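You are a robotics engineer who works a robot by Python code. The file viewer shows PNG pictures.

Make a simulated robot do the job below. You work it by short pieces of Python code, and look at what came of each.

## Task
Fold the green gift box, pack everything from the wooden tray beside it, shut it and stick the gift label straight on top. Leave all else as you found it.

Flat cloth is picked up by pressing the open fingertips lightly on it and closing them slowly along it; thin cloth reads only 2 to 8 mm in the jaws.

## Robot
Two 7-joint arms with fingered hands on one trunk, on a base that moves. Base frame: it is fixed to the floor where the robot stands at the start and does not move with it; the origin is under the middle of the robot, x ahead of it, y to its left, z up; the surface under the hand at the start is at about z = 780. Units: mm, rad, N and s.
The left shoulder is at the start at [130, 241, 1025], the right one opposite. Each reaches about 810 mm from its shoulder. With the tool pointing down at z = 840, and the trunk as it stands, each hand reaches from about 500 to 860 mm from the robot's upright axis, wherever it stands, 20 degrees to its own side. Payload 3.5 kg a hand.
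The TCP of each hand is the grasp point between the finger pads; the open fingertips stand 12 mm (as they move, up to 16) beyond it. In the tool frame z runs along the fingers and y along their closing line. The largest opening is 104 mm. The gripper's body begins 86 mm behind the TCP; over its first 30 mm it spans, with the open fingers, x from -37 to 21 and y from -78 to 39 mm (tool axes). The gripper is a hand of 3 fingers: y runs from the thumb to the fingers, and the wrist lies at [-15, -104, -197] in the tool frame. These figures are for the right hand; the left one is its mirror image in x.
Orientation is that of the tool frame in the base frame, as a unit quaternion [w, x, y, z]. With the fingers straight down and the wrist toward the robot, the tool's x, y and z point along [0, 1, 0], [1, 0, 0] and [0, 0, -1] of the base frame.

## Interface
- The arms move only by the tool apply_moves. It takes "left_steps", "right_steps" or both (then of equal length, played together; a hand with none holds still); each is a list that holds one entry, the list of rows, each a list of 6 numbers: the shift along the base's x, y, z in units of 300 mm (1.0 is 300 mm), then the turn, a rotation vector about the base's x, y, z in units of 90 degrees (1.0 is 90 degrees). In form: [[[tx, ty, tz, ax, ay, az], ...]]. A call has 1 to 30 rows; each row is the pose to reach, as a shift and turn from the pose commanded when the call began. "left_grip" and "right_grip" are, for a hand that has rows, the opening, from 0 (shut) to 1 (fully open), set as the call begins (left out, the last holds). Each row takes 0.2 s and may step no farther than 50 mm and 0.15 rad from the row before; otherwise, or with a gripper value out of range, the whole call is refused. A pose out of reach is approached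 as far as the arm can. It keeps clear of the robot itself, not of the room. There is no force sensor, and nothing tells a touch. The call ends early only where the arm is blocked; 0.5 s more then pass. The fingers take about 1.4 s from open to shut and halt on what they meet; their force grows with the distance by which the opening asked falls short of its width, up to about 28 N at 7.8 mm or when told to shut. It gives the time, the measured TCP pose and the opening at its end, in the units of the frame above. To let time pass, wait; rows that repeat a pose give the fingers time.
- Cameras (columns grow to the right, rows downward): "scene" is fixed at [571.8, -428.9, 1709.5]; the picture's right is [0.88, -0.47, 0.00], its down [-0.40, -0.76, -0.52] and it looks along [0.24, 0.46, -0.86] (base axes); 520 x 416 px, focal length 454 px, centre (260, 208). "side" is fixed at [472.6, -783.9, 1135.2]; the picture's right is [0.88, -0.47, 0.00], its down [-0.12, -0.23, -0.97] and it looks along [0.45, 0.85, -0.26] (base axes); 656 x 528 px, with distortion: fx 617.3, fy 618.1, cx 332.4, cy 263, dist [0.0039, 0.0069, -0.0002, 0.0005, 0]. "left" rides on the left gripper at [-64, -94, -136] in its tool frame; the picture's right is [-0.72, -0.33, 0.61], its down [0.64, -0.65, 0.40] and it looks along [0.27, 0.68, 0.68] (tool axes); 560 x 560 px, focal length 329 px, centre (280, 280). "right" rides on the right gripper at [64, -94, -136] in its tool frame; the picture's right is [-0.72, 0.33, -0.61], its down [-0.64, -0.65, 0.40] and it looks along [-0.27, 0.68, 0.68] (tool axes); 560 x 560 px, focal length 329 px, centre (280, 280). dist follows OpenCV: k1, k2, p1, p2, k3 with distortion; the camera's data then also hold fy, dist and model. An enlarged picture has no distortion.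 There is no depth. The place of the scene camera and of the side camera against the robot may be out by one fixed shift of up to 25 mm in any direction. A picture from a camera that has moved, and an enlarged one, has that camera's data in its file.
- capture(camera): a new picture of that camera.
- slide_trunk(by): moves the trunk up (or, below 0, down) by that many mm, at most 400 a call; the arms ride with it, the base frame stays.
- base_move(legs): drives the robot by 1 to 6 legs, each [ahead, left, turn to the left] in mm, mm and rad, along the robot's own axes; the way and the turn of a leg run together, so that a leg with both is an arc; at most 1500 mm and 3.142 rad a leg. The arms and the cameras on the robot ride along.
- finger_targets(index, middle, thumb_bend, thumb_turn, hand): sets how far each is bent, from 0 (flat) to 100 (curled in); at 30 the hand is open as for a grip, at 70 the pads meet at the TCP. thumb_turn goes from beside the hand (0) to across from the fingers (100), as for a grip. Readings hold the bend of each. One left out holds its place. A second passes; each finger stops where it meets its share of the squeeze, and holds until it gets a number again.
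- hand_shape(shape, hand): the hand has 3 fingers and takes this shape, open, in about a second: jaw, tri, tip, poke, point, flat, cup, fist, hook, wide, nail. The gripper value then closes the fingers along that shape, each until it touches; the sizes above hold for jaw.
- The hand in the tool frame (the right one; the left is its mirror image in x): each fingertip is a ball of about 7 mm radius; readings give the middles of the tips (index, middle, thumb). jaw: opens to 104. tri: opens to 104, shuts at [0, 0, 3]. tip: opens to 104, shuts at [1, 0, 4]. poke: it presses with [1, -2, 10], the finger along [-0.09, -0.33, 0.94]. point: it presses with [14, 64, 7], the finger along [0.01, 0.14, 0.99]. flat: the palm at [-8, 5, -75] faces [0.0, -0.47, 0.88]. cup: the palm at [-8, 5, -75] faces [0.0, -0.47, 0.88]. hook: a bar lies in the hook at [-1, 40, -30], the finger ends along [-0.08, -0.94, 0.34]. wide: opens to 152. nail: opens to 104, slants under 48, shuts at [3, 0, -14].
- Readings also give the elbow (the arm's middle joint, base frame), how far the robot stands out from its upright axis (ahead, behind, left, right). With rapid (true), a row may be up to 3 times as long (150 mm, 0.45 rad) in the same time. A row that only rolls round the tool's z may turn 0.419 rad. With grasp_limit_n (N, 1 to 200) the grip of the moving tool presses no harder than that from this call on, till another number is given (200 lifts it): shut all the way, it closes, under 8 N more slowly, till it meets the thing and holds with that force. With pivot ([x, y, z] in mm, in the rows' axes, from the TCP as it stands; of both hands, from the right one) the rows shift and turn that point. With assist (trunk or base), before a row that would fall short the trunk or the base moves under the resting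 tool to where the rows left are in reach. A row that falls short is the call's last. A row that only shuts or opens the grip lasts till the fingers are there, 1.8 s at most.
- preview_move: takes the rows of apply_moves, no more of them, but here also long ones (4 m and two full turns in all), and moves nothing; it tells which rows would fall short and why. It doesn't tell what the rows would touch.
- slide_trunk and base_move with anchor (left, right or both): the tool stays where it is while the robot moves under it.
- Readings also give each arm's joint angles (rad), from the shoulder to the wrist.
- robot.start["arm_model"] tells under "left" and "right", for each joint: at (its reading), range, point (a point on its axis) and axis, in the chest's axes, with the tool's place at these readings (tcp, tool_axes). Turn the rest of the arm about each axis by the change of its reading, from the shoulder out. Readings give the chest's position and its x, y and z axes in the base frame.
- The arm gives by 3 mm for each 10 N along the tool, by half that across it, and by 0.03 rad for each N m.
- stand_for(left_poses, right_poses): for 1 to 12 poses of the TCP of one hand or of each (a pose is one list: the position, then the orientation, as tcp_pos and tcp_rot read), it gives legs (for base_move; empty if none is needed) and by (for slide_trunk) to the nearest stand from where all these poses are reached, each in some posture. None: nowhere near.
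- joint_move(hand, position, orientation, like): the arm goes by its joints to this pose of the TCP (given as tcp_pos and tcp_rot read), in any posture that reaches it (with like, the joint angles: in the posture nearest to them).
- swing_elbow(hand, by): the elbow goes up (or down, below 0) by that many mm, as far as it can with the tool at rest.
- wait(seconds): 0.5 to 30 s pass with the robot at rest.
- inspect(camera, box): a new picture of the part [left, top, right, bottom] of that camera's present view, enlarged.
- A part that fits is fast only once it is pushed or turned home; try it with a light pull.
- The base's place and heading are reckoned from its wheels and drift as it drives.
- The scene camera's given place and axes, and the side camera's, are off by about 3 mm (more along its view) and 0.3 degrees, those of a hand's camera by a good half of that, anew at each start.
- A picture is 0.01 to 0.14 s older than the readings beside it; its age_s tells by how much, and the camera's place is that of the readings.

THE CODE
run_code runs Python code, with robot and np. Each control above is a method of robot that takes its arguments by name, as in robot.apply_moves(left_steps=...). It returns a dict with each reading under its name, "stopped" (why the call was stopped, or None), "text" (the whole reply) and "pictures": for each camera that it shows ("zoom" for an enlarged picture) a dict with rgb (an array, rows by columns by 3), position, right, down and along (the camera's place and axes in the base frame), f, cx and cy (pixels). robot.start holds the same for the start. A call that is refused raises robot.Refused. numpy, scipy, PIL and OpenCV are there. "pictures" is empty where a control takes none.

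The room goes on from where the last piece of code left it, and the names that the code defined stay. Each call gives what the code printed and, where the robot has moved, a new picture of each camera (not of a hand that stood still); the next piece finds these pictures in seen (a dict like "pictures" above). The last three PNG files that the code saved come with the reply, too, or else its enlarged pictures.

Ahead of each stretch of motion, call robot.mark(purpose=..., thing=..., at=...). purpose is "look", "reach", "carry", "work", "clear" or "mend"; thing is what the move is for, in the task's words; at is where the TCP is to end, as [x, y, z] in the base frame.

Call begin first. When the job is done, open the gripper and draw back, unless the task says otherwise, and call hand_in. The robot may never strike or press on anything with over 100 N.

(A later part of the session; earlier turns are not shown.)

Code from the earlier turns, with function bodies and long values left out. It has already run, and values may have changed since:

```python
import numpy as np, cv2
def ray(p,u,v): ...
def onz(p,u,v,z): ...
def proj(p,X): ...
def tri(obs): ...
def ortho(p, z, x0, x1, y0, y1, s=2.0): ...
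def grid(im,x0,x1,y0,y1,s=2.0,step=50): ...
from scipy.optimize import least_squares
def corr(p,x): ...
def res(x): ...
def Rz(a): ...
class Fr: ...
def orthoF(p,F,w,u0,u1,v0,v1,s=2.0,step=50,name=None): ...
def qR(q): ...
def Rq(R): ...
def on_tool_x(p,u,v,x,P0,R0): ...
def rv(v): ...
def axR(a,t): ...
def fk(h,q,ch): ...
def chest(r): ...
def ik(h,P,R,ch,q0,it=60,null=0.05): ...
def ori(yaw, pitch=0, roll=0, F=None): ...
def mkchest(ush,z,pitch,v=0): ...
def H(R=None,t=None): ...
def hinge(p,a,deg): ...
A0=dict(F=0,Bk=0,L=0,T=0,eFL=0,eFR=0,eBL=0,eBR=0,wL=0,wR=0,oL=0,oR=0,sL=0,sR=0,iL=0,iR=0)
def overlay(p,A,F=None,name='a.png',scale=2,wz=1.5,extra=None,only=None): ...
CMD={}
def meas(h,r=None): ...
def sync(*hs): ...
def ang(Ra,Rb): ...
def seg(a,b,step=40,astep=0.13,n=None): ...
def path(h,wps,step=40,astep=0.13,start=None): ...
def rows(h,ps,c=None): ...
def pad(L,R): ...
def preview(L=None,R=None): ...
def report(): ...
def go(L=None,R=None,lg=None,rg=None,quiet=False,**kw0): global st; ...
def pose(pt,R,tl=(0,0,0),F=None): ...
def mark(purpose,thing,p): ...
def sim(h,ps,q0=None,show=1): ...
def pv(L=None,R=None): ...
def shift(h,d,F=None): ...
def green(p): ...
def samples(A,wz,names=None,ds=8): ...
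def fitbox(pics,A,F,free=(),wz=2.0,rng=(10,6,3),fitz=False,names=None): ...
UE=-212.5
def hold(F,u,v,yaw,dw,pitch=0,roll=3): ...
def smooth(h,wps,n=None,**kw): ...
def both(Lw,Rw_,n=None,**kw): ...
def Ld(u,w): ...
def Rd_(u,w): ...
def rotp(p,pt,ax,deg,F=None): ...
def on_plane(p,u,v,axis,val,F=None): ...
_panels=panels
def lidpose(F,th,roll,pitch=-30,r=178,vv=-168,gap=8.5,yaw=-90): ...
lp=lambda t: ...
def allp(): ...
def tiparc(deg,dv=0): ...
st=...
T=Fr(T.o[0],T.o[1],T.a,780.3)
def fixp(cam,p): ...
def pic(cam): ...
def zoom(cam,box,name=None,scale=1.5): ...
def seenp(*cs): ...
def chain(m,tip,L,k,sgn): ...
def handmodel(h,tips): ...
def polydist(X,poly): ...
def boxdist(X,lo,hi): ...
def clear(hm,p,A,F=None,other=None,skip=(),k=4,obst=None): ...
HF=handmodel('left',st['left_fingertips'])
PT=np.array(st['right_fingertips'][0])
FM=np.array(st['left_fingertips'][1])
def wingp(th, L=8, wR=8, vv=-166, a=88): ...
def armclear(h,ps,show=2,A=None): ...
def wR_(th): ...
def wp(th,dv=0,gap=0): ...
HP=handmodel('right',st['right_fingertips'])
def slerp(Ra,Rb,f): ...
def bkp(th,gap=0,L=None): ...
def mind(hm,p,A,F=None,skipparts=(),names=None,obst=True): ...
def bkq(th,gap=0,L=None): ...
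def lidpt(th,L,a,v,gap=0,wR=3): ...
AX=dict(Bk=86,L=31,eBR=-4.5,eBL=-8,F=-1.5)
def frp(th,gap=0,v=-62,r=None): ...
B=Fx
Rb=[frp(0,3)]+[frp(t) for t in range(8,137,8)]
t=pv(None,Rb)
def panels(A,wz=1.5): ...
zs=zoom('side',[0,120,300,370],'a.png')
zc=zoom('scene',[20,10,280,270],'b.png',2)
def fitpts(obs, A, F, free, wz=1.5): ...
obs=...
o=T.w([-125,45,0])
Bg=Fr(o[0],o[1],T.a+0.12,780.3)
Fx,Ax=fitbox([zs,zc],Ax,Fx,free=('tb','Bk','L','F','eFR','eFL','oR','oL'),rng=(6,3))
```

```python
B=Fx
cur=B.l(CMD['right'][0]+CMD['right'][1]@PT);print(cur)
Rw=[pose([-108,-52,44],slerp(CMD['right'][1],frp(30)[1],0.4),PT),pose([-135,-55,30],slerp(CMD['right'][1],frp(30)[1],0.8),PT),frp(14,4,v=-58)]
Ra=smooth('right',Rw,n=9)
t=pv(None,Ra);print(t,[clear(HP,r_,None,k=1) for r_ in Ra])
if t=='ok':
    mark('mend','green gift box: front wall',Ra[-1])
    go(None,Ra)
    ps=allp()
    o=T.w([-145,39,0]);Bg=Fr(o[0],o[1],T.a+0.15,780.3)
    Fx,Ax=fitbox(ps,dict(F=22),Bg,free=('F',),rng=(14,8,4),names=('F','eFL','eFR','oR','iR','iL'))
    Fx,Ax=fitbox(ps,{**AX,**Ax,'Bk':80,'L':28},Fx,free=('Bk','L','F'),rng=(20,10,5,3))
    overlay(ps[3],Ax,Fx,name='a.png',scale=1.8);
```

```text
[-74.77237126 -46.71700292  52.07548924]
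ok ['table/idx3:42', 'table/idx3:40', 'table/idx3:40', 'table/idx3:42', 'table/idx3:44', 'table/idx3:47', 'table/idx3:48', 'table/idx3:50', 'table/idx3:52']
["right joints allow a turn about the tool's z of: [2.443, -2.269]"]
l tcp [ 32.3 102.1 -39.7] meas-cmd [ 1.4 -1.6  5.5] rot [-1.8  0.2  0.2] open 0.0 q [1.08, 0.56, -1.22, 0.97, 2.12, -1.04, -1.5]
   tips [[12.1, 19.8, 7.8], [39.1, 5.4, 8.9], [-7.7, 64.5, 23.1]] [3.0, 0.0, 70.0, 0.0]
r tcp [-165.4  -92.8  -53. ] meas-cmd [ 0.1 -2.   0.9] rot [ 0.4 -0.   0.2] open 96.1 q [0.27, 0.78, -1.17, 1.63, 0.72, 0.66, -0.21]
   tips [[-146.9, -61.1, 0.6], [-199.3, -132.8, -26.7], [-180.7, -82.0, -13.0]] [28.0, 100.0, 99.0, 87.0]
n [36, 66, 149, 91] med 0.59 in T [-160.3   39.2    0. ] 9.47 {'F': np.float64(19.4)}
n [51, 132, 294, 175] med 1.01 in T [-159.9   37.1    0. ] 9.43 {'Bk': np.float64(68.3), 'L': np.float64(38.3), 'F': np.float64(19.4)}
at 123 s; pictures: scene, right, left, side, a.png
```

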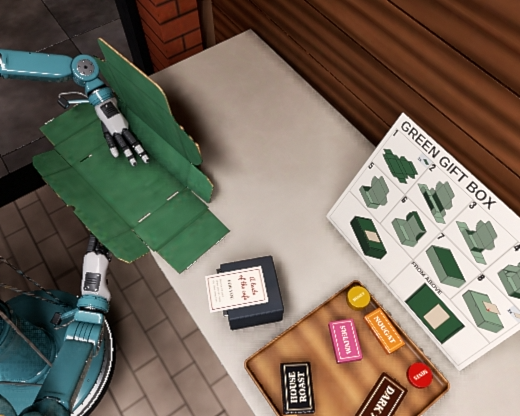

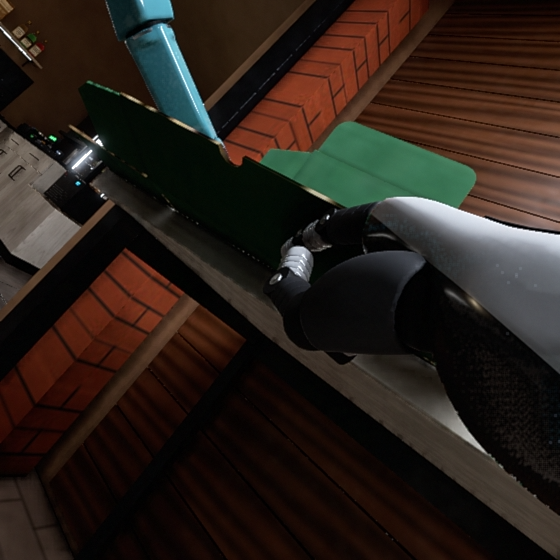

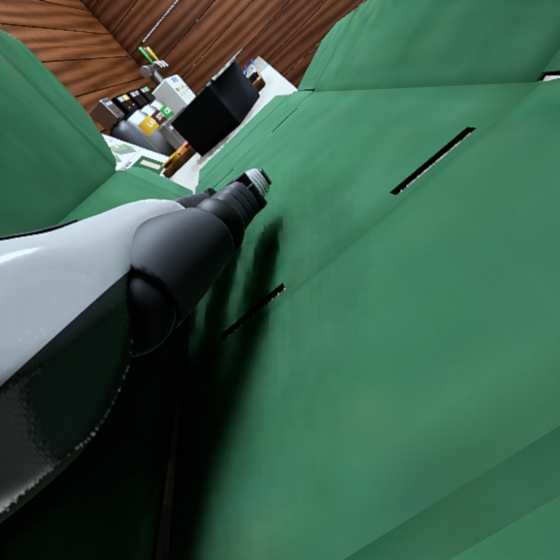

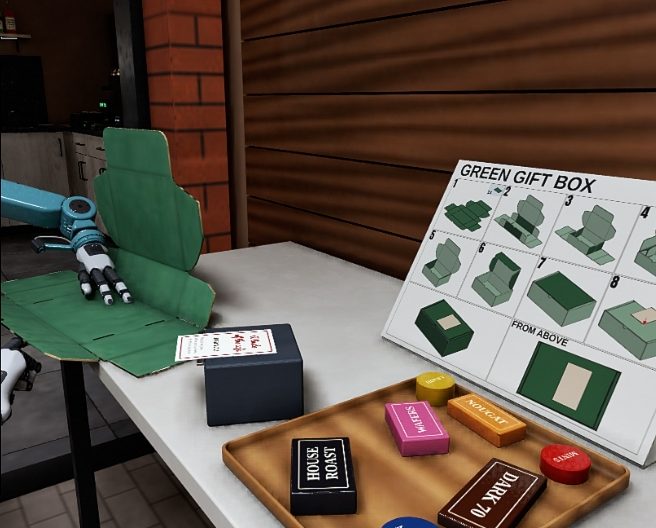

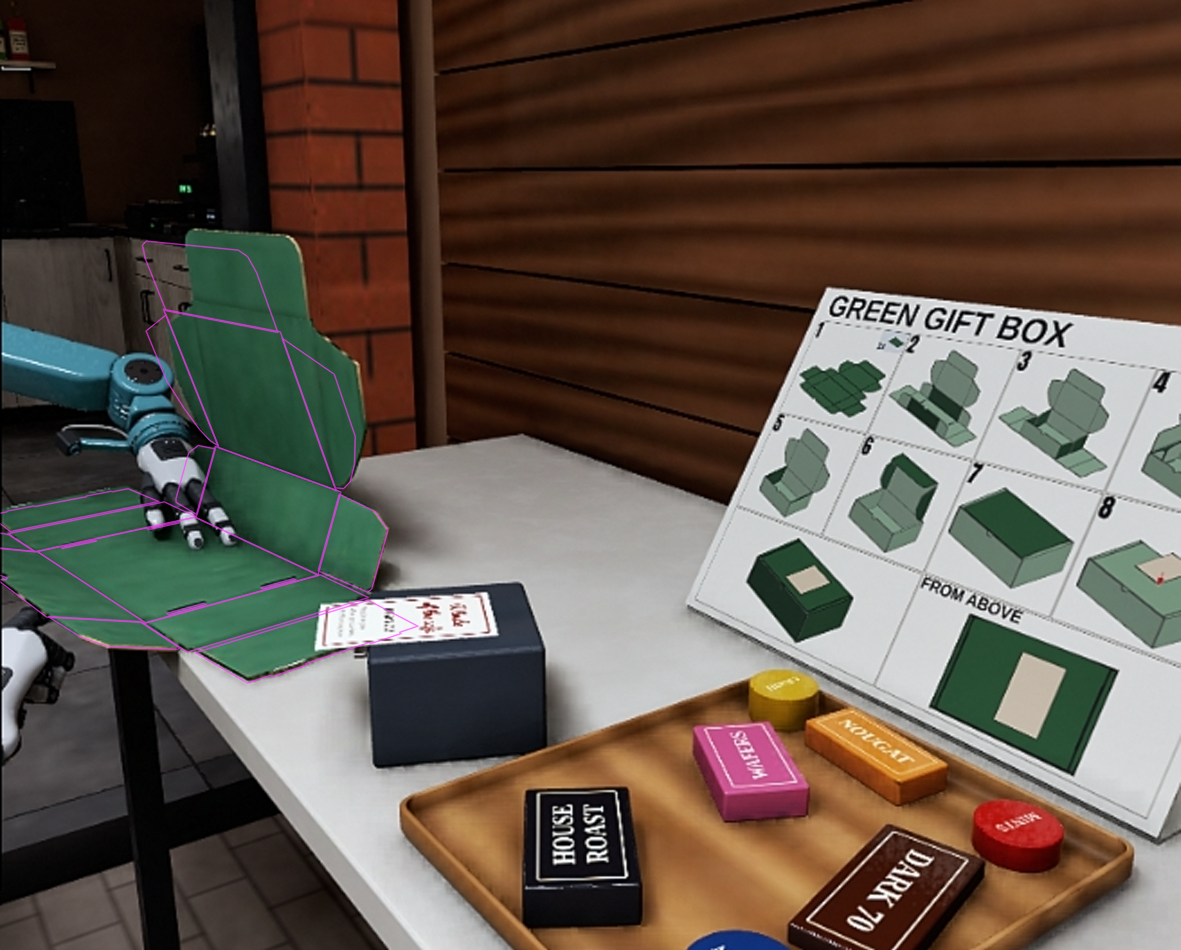

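```python
Fx,Ax=fitbox(ps,{**AX,'F':19.4,'Bk':69,'L':26},Fx,free=('Bk','L','F','wL','eBL','eBR'),rng=(8,5,3))
B=Fx;AX={k:float(v) for k,v in Ax.items()}
HFm=handmodel('left',st['left_fingertips'])
print(clear(HFm,meas('left'),AX,k=8));p,R=meas('left');print(np.round(B.l(np.array(st['left_fingertips'])@R.T+p),1).tolist())
zs=zoom('side',[0,120,300,370],'a.png');zc=zoom('scene',[60,30,180,150],'b.png',2)
```

```text
n [113, 141, 332, 239] med 0.86 in T [-160.    36.8    0. ] 9.34 {'Bk': np.float64(69.8), 'L': np.float64(24.3), 'F': np.float64(19.4), 'wL': np.float64(0.4), 'eBL': np.float64(-18.7), 'eBR': np.float64(-5.3)}
base/idx3:-3 table/idx3:0 Bk/palm:10 eBL/palm:10 oL/th1:11 wL/wrist:14 L/palm:25 iL/flange:44
[[32.0, 18.7, 7.8], [59.3, 4.9, 8.9], [11.3, 63.0, 23.1]]
at 123 s; pictures: a.png, b.png
```

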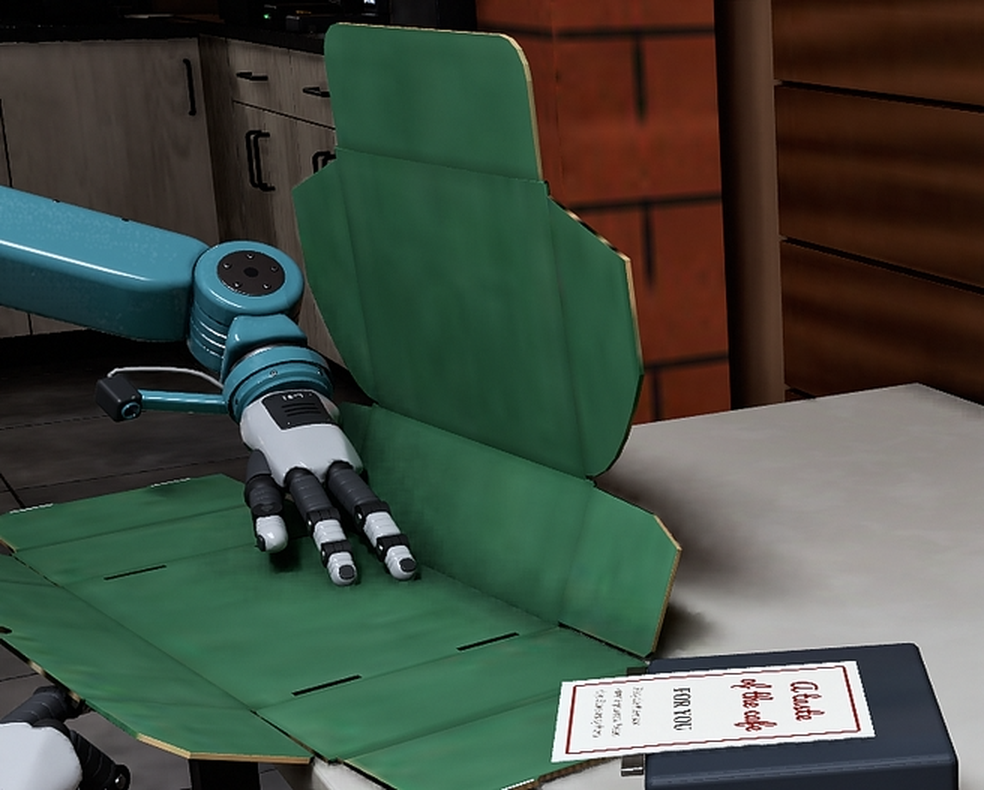

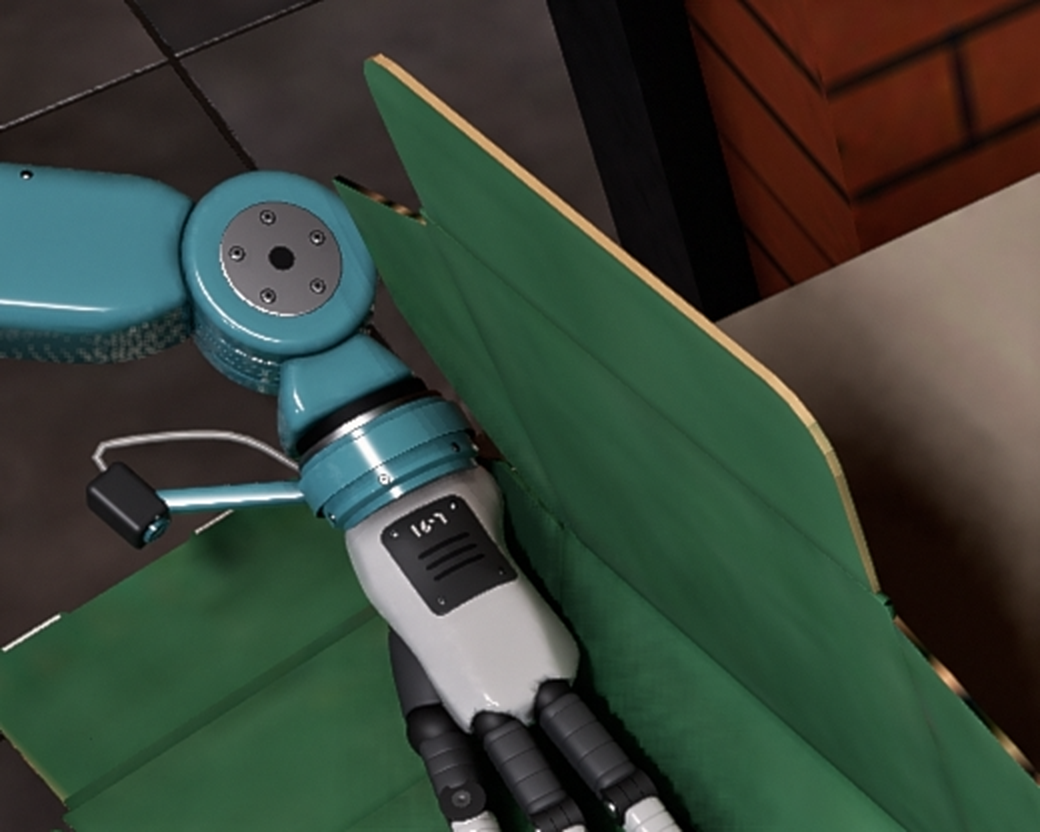

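```python
RLs=ori(-84,11,-1);Lh=pose([46,14,10.3-19],RLs,FM);Lh0=pose([46,14,20],ori(-84,14,-1),FM);Lh_real=pose([46,14,8],ori(-84,14.5,-2),FM)
La=path('left',[shift('left',[0,0,20]),Lh0],step=15)+seg(Lh0,Lh,n=4)
def frp(th,gap=0,v=-50,r=None):
    r=np.interp(th,[20,35,60,90,145],[66,66,59,56,54]) if r is None else r
    gap+=np.interp(th,[0,30,60],[6,4,0])
    M=hinge([-81.5,0,1.5],[0,1,0],th);X=(M@np.array([-81.5-r,v,1.5-8.8-gap,1]))[:3]
    R=ori(32,np.interp(th,[0,60,150],[60,42,18]),0)
    return pose(X,R,PT)
for th in(20,50,90,110,130,140):
    A={**AX,'F':th,'Bk':86,'L':31,'eBL':-8};print(th,clear(HP,frp(th),A,other=(HF,Lh_real),skip=[('idx3','F')],k=3),'| L',clear(HF,Lh_real,A,k=4,skip=['base','table','oL','iL']))
Ra=smooth('right',[frp(17,2)],n=len(La))
Rb=[frp(t) for t in range(24,97,8)]
t=pv(La,Ra+Rb);print(t)
if t=='ok':
    mark('mend','green gift box: base',Lh);go(La,Ra)
    ps=allp();Fx,Ax=fitbox(ps,AX,B,free=('Bk','L','F','eBL'),rng=(16,8,5,3));B=Fx
    Rb=[frp(t) for t in range(24,97,8)]
    mark('work','green gift box: front wall',frp(140));go(None,Rb)
    ps=allp();Fx,Ax=fitbox(ps,{**Ax,'F':94},B,free=('Bk','L','F','tb'),rng=(12,8,5,3))
```

```text
20 F/idx2:1 eFR/mid1:32 base/idx3:58 | L wL/wrist:21 Bk/mid3:27 eBL/palm:30 L/palm:37
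50 F/idx2:2 eFR/mid1:33 base/idx3:53 | L wL/wrist:21 Bk/mid3:27 eBL/palm:30 L/palm:37
90 F/idx2:6 eFR/mid1:37 base/idx3:46 | L wL/wrist:21 eFL/cam:26 Bk/mid3:27 eBL/palm:30
110 F/idx2:9 eFR/mid1:37 base/idx3:45 | L eFL/cam:15 wL/wrist:21 Bk/mid3:27 eBL/palm:30
130 F/idx2:11 base/idx3:37 eFR/mid1:37 | L eFL/th1:18 F/th1:19 wL/wrist:21 Bk/mid3:27
140 F/idx2:12 base/idx3:31 table/idx3:34 | L eFL/th1:5 F/th1:6 wL/wrist:21 Bk/mid3:27
ok
["left joints allow a turn about the tool's z of: [2.094, -0.349]", "right joints allow a turn about the tool's z of: [1.745, -5.061]"]
l tcp [ 25.8 113.  -40.9] meas-cmd [ 1.8 -0.4  6.7] rot [-2.  -0.3  0.3] open 0.0 q [1.03, 0.77, -1.32, 1.38, 1.99, -0.69, -1.21]
   tips [[23.7, 23.3, 8.1], [47.0, 12.3, 7.8], [-9.6, 64.0, 18.7]] [0.0, 0.0, 32.0, 0.0]
r tcp [-171.8  -82.4  -45.8] meas-cmd [ 0.2 -1.3  1.1] rot [ 0.2 -0.2 -0.1] open 96.1 q [0.04, 0.73, -1.02, 1.77, 0.83, 0.61, -0.49]
   tips [[-148.9, -52.2, 4.8], [-209.6, -118.1, -18.7], [-185.5, -69.5, -5.8]] [29.0, 100.0, 99.0, 87.0]
n [144, 145, 286, 240] med 0.74 in T [-159.5   37.6    0. ] 9.35 {'Bk': np.float64(69.4), 'L': np.float64(24.9), 'F': np.float64(18.8), 'eBL': np.float64(-5.5)}
["right joints allow a turn about the tool's z of: [0.175, -5.061]"]
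l tcp [ 27.3 108.8 -36.6] meas-cmd [ 4.  -3.8 11. ] rot [-2.9 -0.6  0.9] open 96.0 q [1.03, 0.76, -1.31, 1.38, 2.0, -0.68, -1.2]
   tips [[27.2, 21.2, 9.5], [52.0, 11.3, 8.3], [-7.9, 60.3, 23.6]] [1.0, 0.0, 32.0, 0.0]
r tcp [-124.2  -91.5   22.7] meas-cmd [-2.2 -1.2 -0.2] rot [-0.1 -0.1  0.5] open 0.1 q [-0.21, 0.19, -0.22, 2.24, 0.7, -0.74, -0.63]
   tips [[-87.5, -52.0, 55.5], [-149.5, -119.7, 67.5], [-124.7, -70.2, 61.4]] [29.0, 100.0, 99.0, 87.0]
n [256, 133, 425, 305] med 0.94 in T [-152.9   33.8    0. ] 12.08 {'Bk': np.float64(68.9), 'L': np.float64(24.9), 'F': np.float64(80.1), 'tb': np.float64(2.2)}
at 128 s; pictures: scene, right, left, side
```

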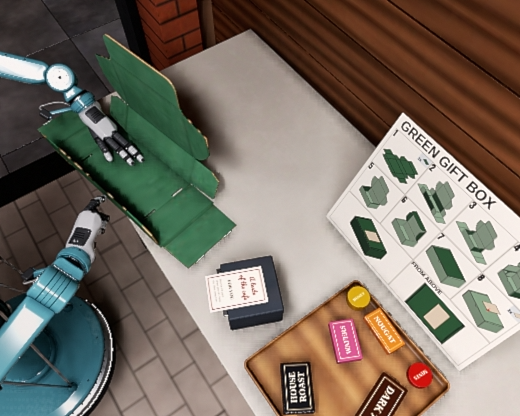

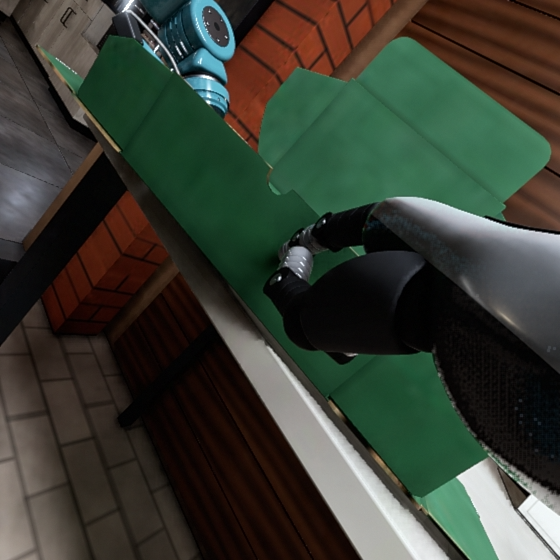

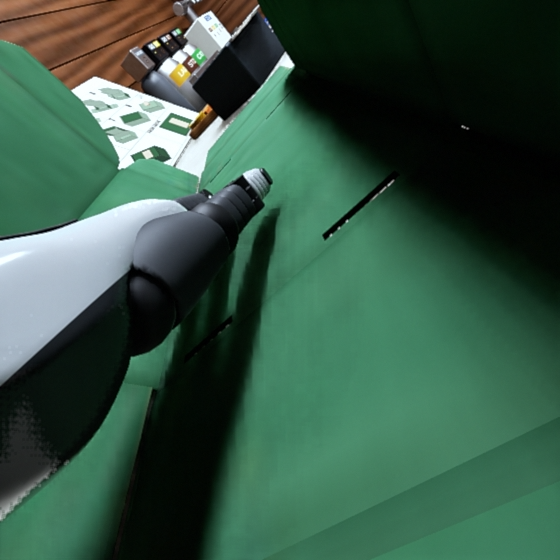

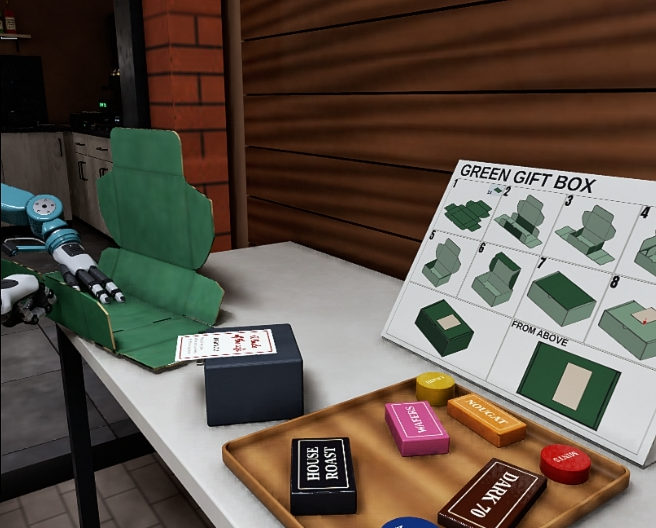

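```python
B=Fx;AX={**{k:float(v) for k,v in Ax.items()},'tb':0}
cur=B.l(CMD['right'][0]+CMD['right'][1]@PT);print(cur)
Rb=[frp(t,v=cur[1]+2,r=np.interp(t,[90,135],[54,52])) for t in(96,104,112,120,127,133)]
t=pv(None,Rb);print(t)
if t=='ok':
    go(None,Rb)
    ps=allp();Fx,Ax=fitbox(ps,{**AX,'F':126},B,free=('Bk','L','F','tb','eFR','eFL'),rng=(12,8,5,3))
    overlay(ps[3],Ax,Fx,name='a.png',scale=1.8);
```

```text
[-92.33742564 -40.85361067  57.89505495]
ok
["right joints allow a turn about the tool's z of: [0.349, -4.887]"]
l tcp [ 28.  113.7 -37.5] meas-cmd [ 5.  -2.8 10.1] rot [-2.8 -0.3  0.9] open 96.0 q [1.03, 0.76, -1.31, 1.38, 1.99, -0.68, -1.2]
   tips [[22.7, 26.5, 8.6], [46.3, 16.2, 7.6], [-9.2, 66.8, 22.7]] [1.0, 0.0, 32.0, 0.0]
r tcp [-95.8 -82.   22.3] meas-cmd [-1.4 -0.   2. ] rot [ 0.3 -0.7  0.3] open 0.1 q [0.05, 0.25, -0.32, 2.16, 0.57, -0.97, -0.38]
   tips [[-52.6, -37.2, 50.3], [-114.7, -106.0, 72.3], [-91.1, -57.4, 58.8]] [25.0, 100.0, 99.0, 87.0]
n [193, 241, 327, 336] med 0.95 in T [-153.4   36.6    0. ] 12.17 {'Bk': np.float64(69.3), 'L': np.float64(25.3), 'F': np.float64(126.4), 'tb': np.float64(-0.1), 'eFR': np.float64(-1.2), 'eFL': np.float64(-3.3)}
at 130 s; pictures: scene, right, side, a.png
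```

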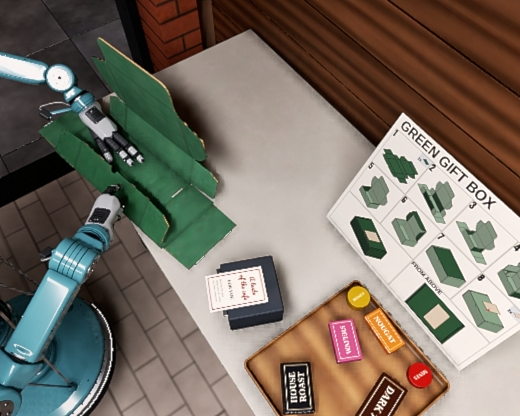

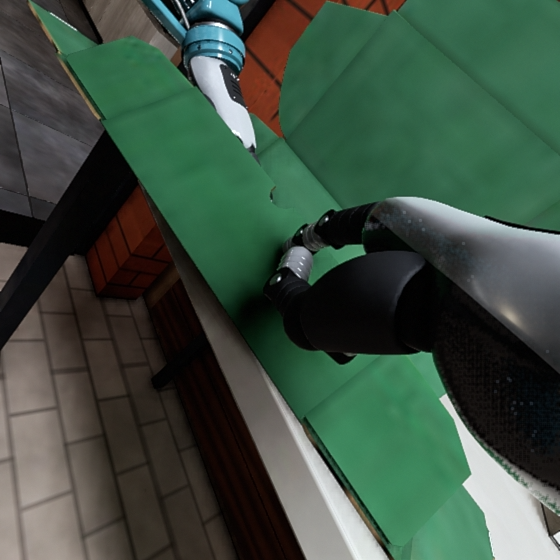

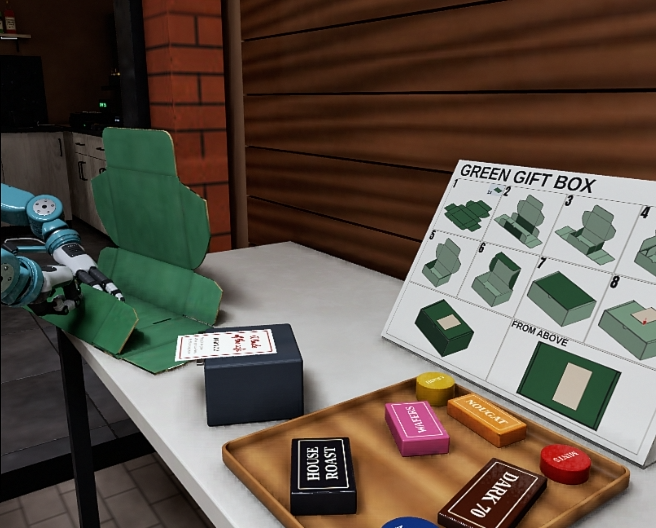

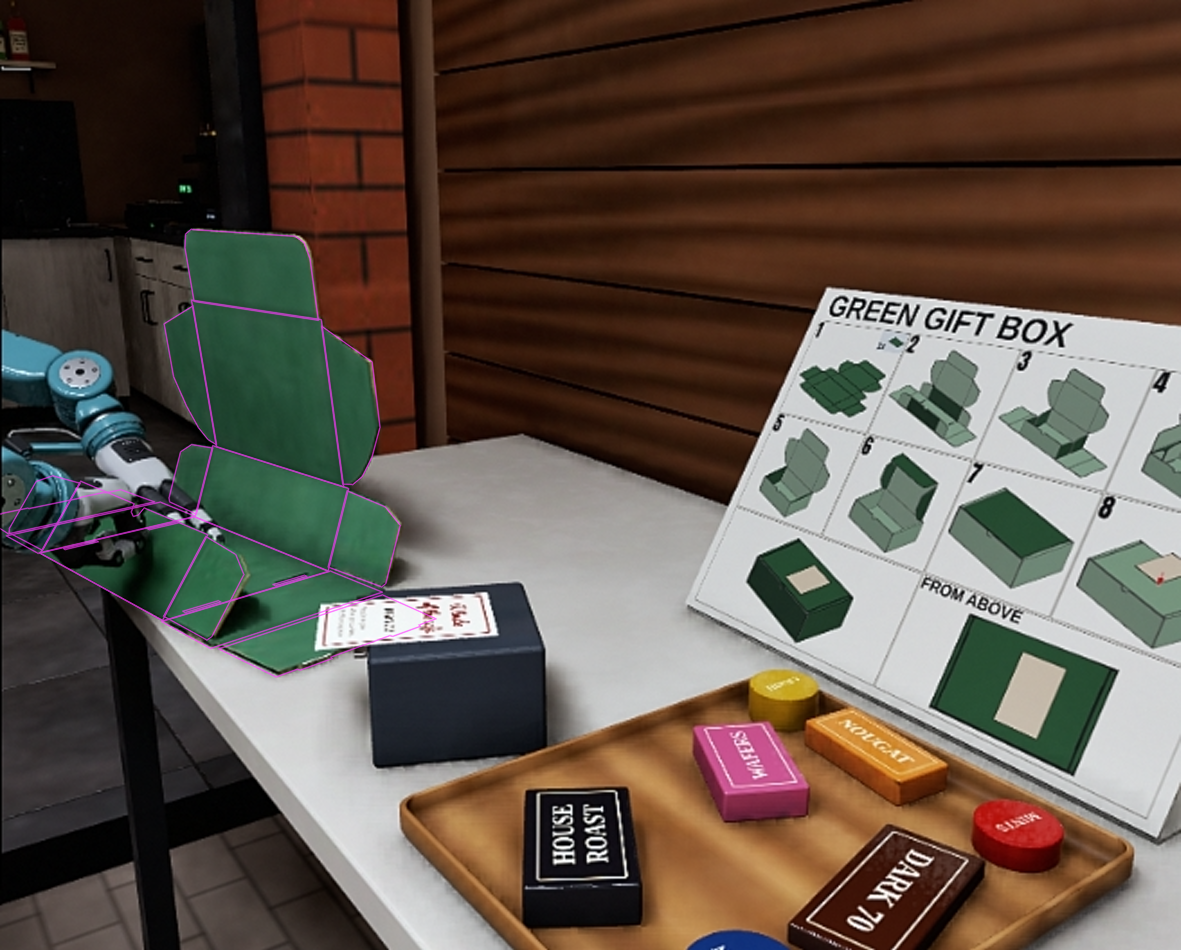

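```python
B=Fx;cur=B.l(CMD['right'][0]+CMD['right'][1]@PT);VV=cur[1]
Rb=[frp(t,v=VV,r=53) for t in(139,145,150,154)]
go(None,Rb)
ps=allp();Fx,Ax=fitbox(ps,{**AX,'F':144,'eFR':-10,'eFL':-10},B,free=('F','tb','eFR','eFL'),rng=(14,8,5,3))
overlay(ps[0],Ax,Fx,name='a.png',scale=1.6);print(clear(handmodel('left',st['left_fingertips']),meas('left'),Ax,Fx,k=5))
```

```text
["right joints allow a turn about the tool's z of: [0.349, -4.712]"]
l tcp [ 26.4 110.4 -36.5] meas-cmd [ 3.3 -3.2 11.1] rot [-2.8 -0.5  1. ] open 0.1 q [1.03, 0.76, -1.31, 1.38, 1.99, -0.68, -1.2]
   tips [[21.8, 22.0, 7.4], [44.1, 12.9, 6.8], [-10.9, 63.5, 23.6]] [0.0, 0.0, 32.0, 0.0]
r tcp [-82.7 -85.2  19.6] meas-cmd [-1.4  0.4  7.6] rot [ 1.4 -1.7  0.9] open 95.9 q [0.14, 0.23, -0.33, 2.1, 0.56, -1.04, -0.36]
   tips [[-42.1, -40.7, 42.8], [-98.9, -108.3, 71.0], [-76.5, -59.8, 55.2]] [29.0, 100.0, 99.0, 87.0]
n [161, 203, 329, 349] med 0.85 in T [-153.7   37.2    0. ] 12.35 {'F': np.float64(136.8), 'tb': np.float64(-0.2), 'eFR': np.float64(-12.3), 'eFL': np.float64(-14.0)}
base/mid3:-3 table/mid3:-1 F/th1:11 eFL/th1:11 oL/th1:15
at 131 s; pictures: scene, right, left, side, a.png
```

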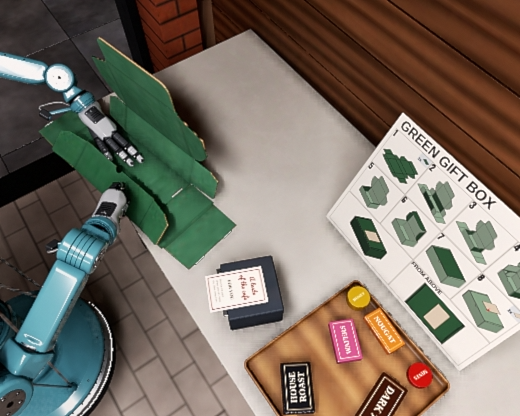

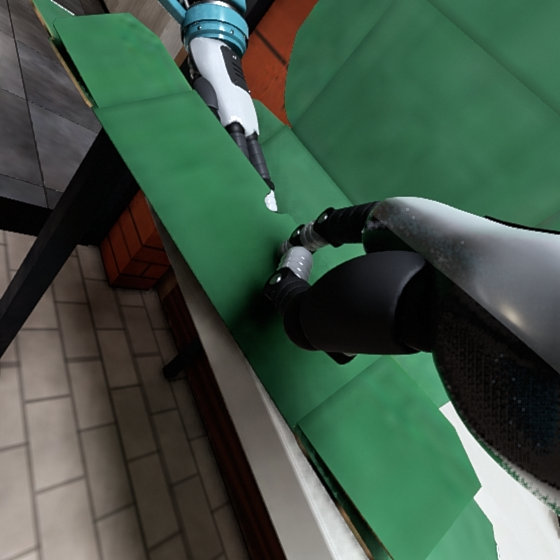

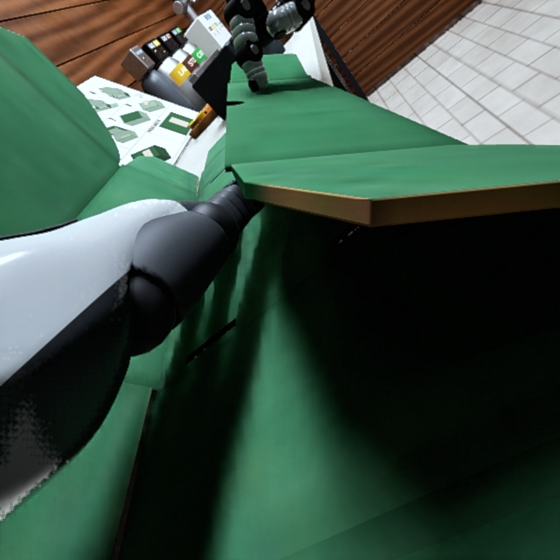

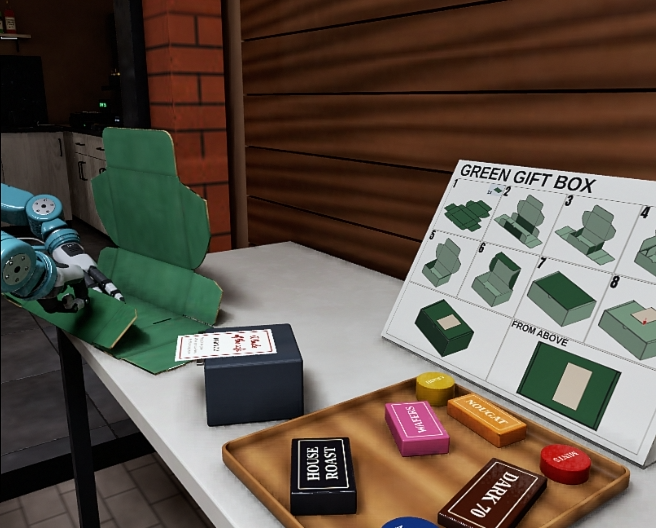

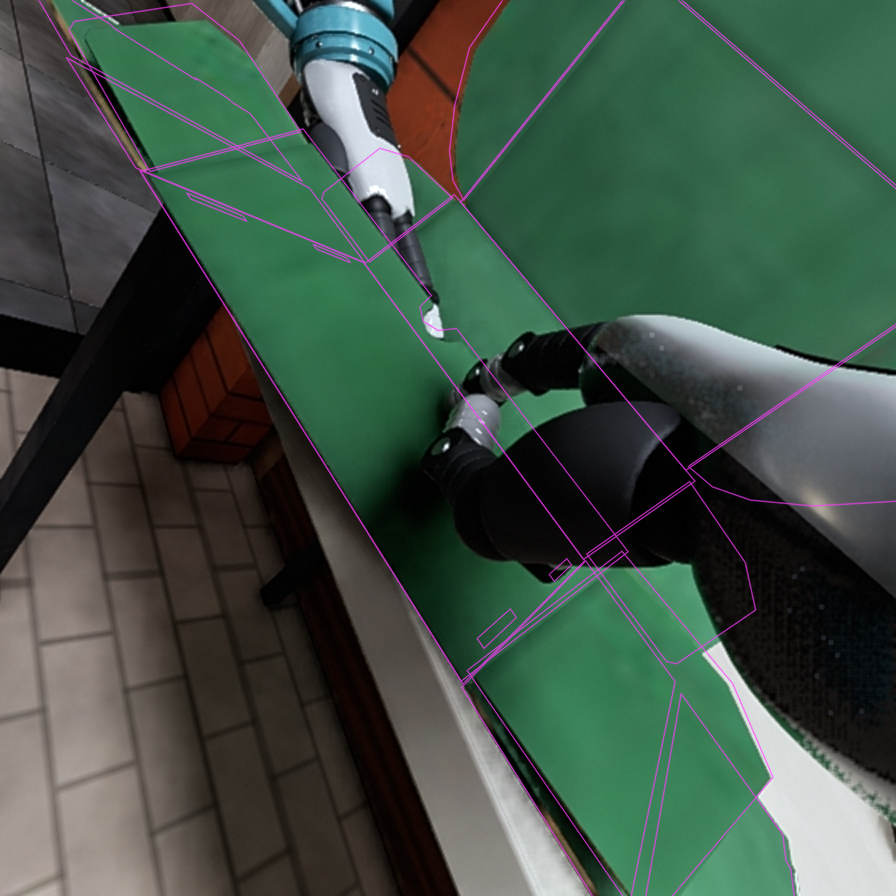

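```python
B=Fx
Rb=[frp(t,v=VV,r=55) for t in(140,125,110,97,85,74,64,55)]+[frp(48,6,v=VV-8,r=58)]
mark('clear','green gift box: front wall',Rb[-1])
go(None,Rb)
ps=allp();Fx,Ax=fitbox(ps,{**AX,'F':70,'eFR':-4,'eFL':-4},B,free=('F','eFR','eFL'),rng=(24,14,8,5,3))
overlay(ps[0],Ax,Fx,name='a.png',scale=1.6);print(clear(HP,meas('right'),Ax,Fx,k=3))
```

```text
["right joints allow a turn about the tool's z of: [0.524, -1.92]"]
l tcp [ 28.5 109.  -37.2] meas-cmd [ 4.9 -3.9 10.4] rot [-2.7 -0.6  1. ] open 0.1 q [1.03, 0.76, -1.31, 1.38, 1.99, -0.68, -1.2]
   tips [[22.5, 20.7, 8.4], [45.6, 11.8, 6.2], [-9.2, 62.0, 22.7]] [0.0, 0.0, 32.0, 0.0]
r tcp [-161.7  -84.4  -13.4] meas-cmd [ 0.5  0.6 -0.8] rot [ 0.1  0.1 -0.1] open 0.1 q [-0.02, 0.79, -0.79, 2.02, 1.16, 0.19, -0.75]
   tips [[-130.8, -50.2, 31.6], [-194.9, -117.3, 21.8], [-169.6, -68.0, 26.9]] [29.0, 100.0, 99.0, 87.0]
n [372, 110, 431, 334] med 1.19 in T [-154.3   38.7   -1.5] 12.18 {'F': np.float64(73.6), 'eFR': np.float64(-1.5), 'eFL': np.float64(0.7)}
F/idx3:29 base/idx3:50 table/idx3:58
at 133 s; pictures: scene, right, side, a.png
```

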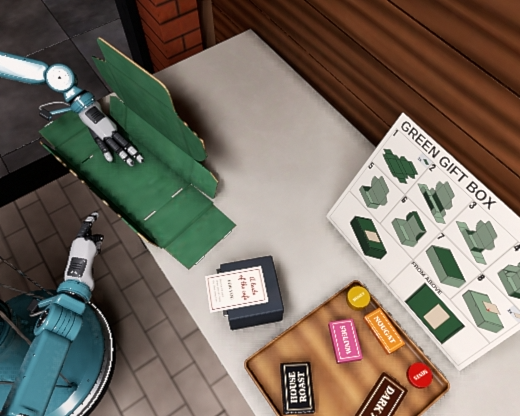

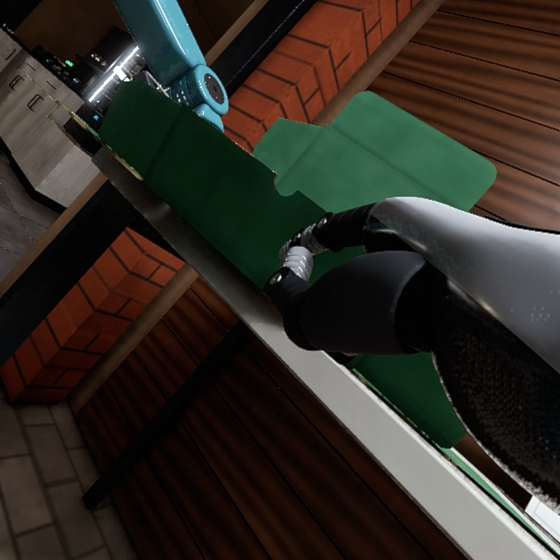

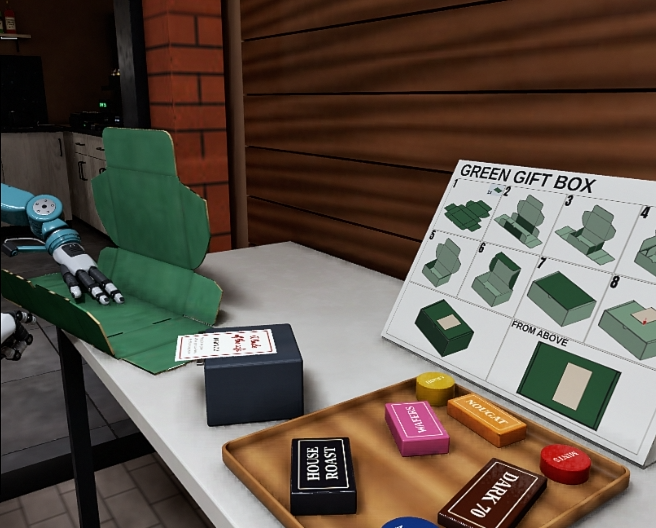

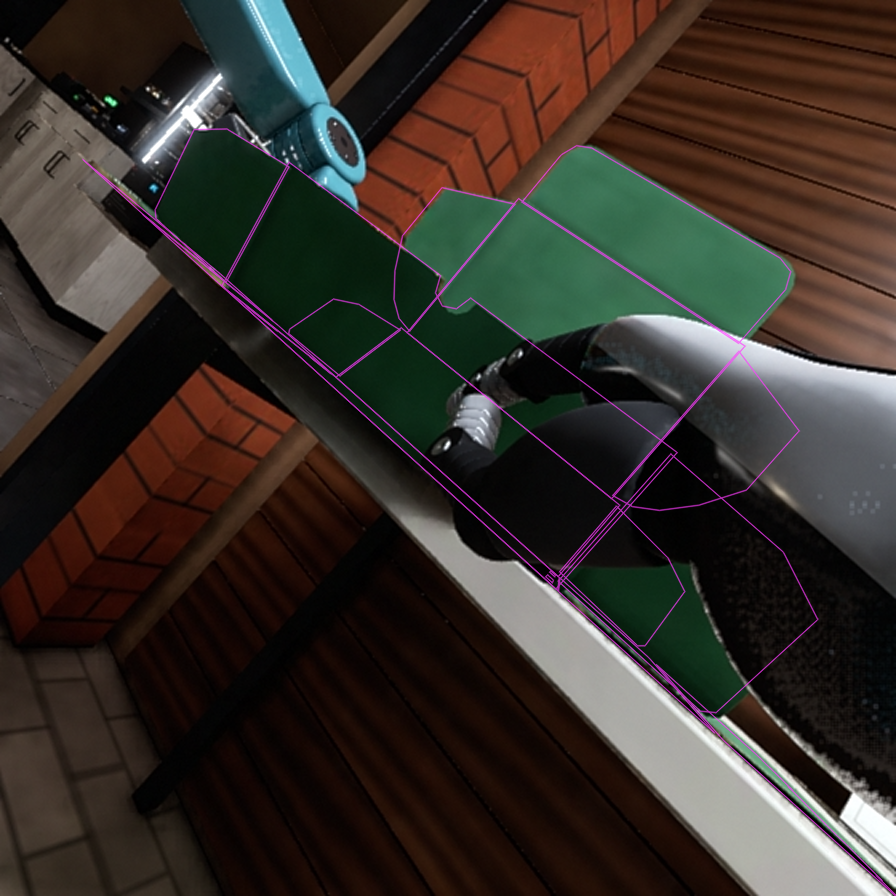

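```python
B=Fr(Fx.o[0],Fx.o[1],Fx.a,780.3);AX=dict(F=73.5,Bk=69.3,L=25,eBR=-5,eBL=-5,eFR=-1.5)
RRd=ori(5,2,0,T)
e0=T.l(B.w([77,-255,0]));print(e0)
def Rd_(u,w,v=e0[1]): return pose([u,v,w],RRd,PT,T)
Rw=[pose([-165,-75,75],ori(30,35,0),PT),pose([-95,-230,125],ori(10,15,0),PT),Rd_(e0[0]+10,60),Rd_(e0[0]+20,22)]
Ra=smooth('right',Rw);Ra+=seg(Ra[-1],Rd_(e0[0]+20,4),n=2)
Lup=pose([30,0,36],ori(-88,14,-2),FM)
La=smooth('left',[shift('left',[-2,0,28]),Lup],n=8)
for r_ in Ra[::2]: print('R',clear(HP,r_,AX,k=3,other=(HF,Lup)))
o=T.w([-175,40,0]);B4=Fr(o[0],o[1],T.a,780.3)
Rb=smooth('right',[Rd_(-175+77+5.5,4.3,e0[1]-12)],n=7)
print(clear(HP,Rb[-1],AX,B4,k=5),'|',clear(HF,Lup,AX,B4),'|',clear(HF,Lup,AX,B))
t=pv(La,Ra+Rb);print(t);armclear('right',Ra+Rb)
```

```text
[ -25.26692313 -194.28560371    0.        ]
R F/idx3:36 base/idx3:67 eFR/idx2:68
R F/idx3:35 eFR/idx3:38 base/idx3:98
R eFR/idx3:33 F/idx3:62 table/idx3:103
R eFR/th2:65 iR/idx3:100 label/mid1:101
R eFR/th1:69 iR/idx3:71 table/idx3:74
R iR/idx3:31 table/idx3:31 eBR/idx3:51
R table/idx3:5 iR/idx3:13 oR/th2:38
table/idx3:-4 iR/idx3:-3 oR/th2:31 eBR/idx3:39 eFR/cam:55 | base/idx3:25 table/idx3:28 eFL/cam:30 Bk/mid3:33 | base/idx3:25 table/idx3:28 wL/wrist:34 oL/th1:45
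right hand would fall short: row 5 (row 5: joint 4 at its end (1 is at the shoulder); short by 31.0 mm and 0.087 rad; another posture of the arm reaches the last pose; with assist the robot looks for a place from which the rows are in reach)
arm (98, 'label', 13) q_end [ 0.31  0.31 -0.2   1.97  0.21 -1.37  0.23] err 0.0 elb [-429. -282.   96.]
at 133 s; pictures: scene, side
```

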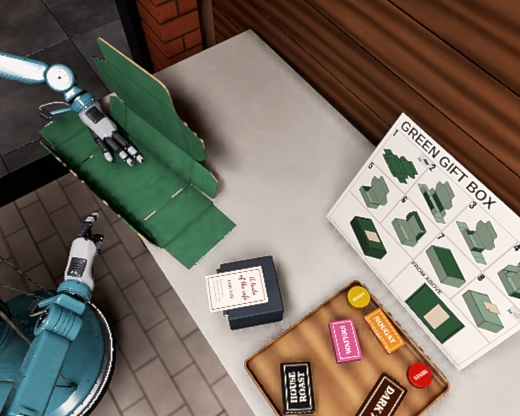

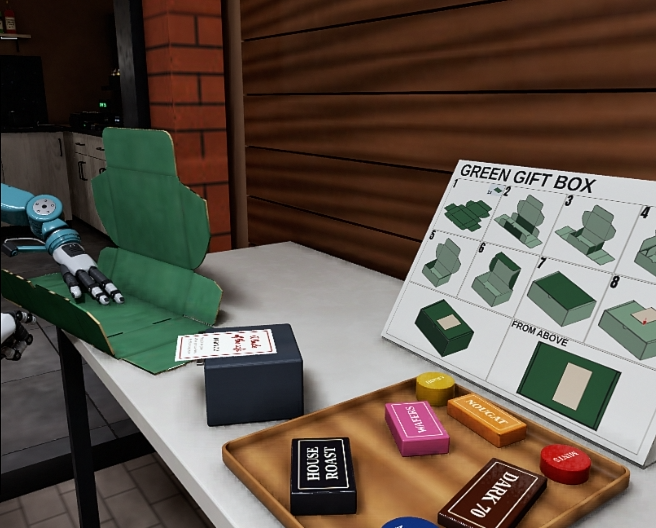

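```python
import inspect as _insp, time
ps=allp()
from PIL import Image
Image.fromarray(ps[2]['rgb']).resize((1040,832),Image.LANCZOS).save('/tmp/a_scene.png')
Image.fromarray(ps[3]['rgb']).resize((984,792),Image.LANCZOS).save('/tmp/a_side.png')
im=np.concatenate([ps[1]['rgb'],ps[0]['rgb']],1)
Image.fromarray(im).save('/tmp/a_hands.png')
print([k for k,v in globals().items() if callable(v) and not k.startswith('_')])
print(st.keys())
```

```text
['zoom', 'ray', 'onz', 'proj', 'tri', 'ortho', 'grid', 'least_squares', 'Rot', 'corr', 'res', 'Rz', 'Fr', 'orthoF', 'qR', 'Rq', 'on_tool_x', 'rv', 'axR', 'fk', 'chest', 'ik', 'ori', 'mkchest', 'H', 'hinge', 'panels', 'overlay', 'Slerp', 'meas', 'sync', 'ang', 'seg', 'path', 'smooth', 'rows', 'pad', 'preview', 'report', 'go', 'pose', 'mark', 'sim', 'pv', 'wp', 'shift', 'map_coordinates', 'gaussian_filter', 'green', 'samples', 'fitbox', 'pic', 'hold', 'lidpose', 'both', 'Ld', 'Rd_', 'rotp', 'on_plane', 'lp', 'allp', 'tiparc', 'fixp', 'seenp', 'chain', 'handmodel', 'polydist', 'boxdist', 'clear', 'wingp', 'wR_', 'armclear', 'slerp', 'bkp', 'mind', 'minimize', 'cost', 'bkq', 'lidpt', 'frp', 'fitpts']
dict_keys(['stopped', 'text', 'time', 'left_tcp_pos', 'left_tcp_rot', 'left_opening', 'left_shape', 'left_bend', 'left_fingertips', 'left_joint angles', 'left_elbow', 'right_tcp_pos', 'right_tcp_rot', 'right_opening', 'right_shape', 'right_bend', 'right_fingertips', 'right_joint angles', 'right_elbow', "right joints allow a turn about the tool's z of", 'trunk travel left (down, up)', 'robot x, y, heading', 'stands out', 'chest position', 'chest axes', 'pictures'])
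at 133 s; pictures: a_scene.png, a_side.png, a_hands.png
```

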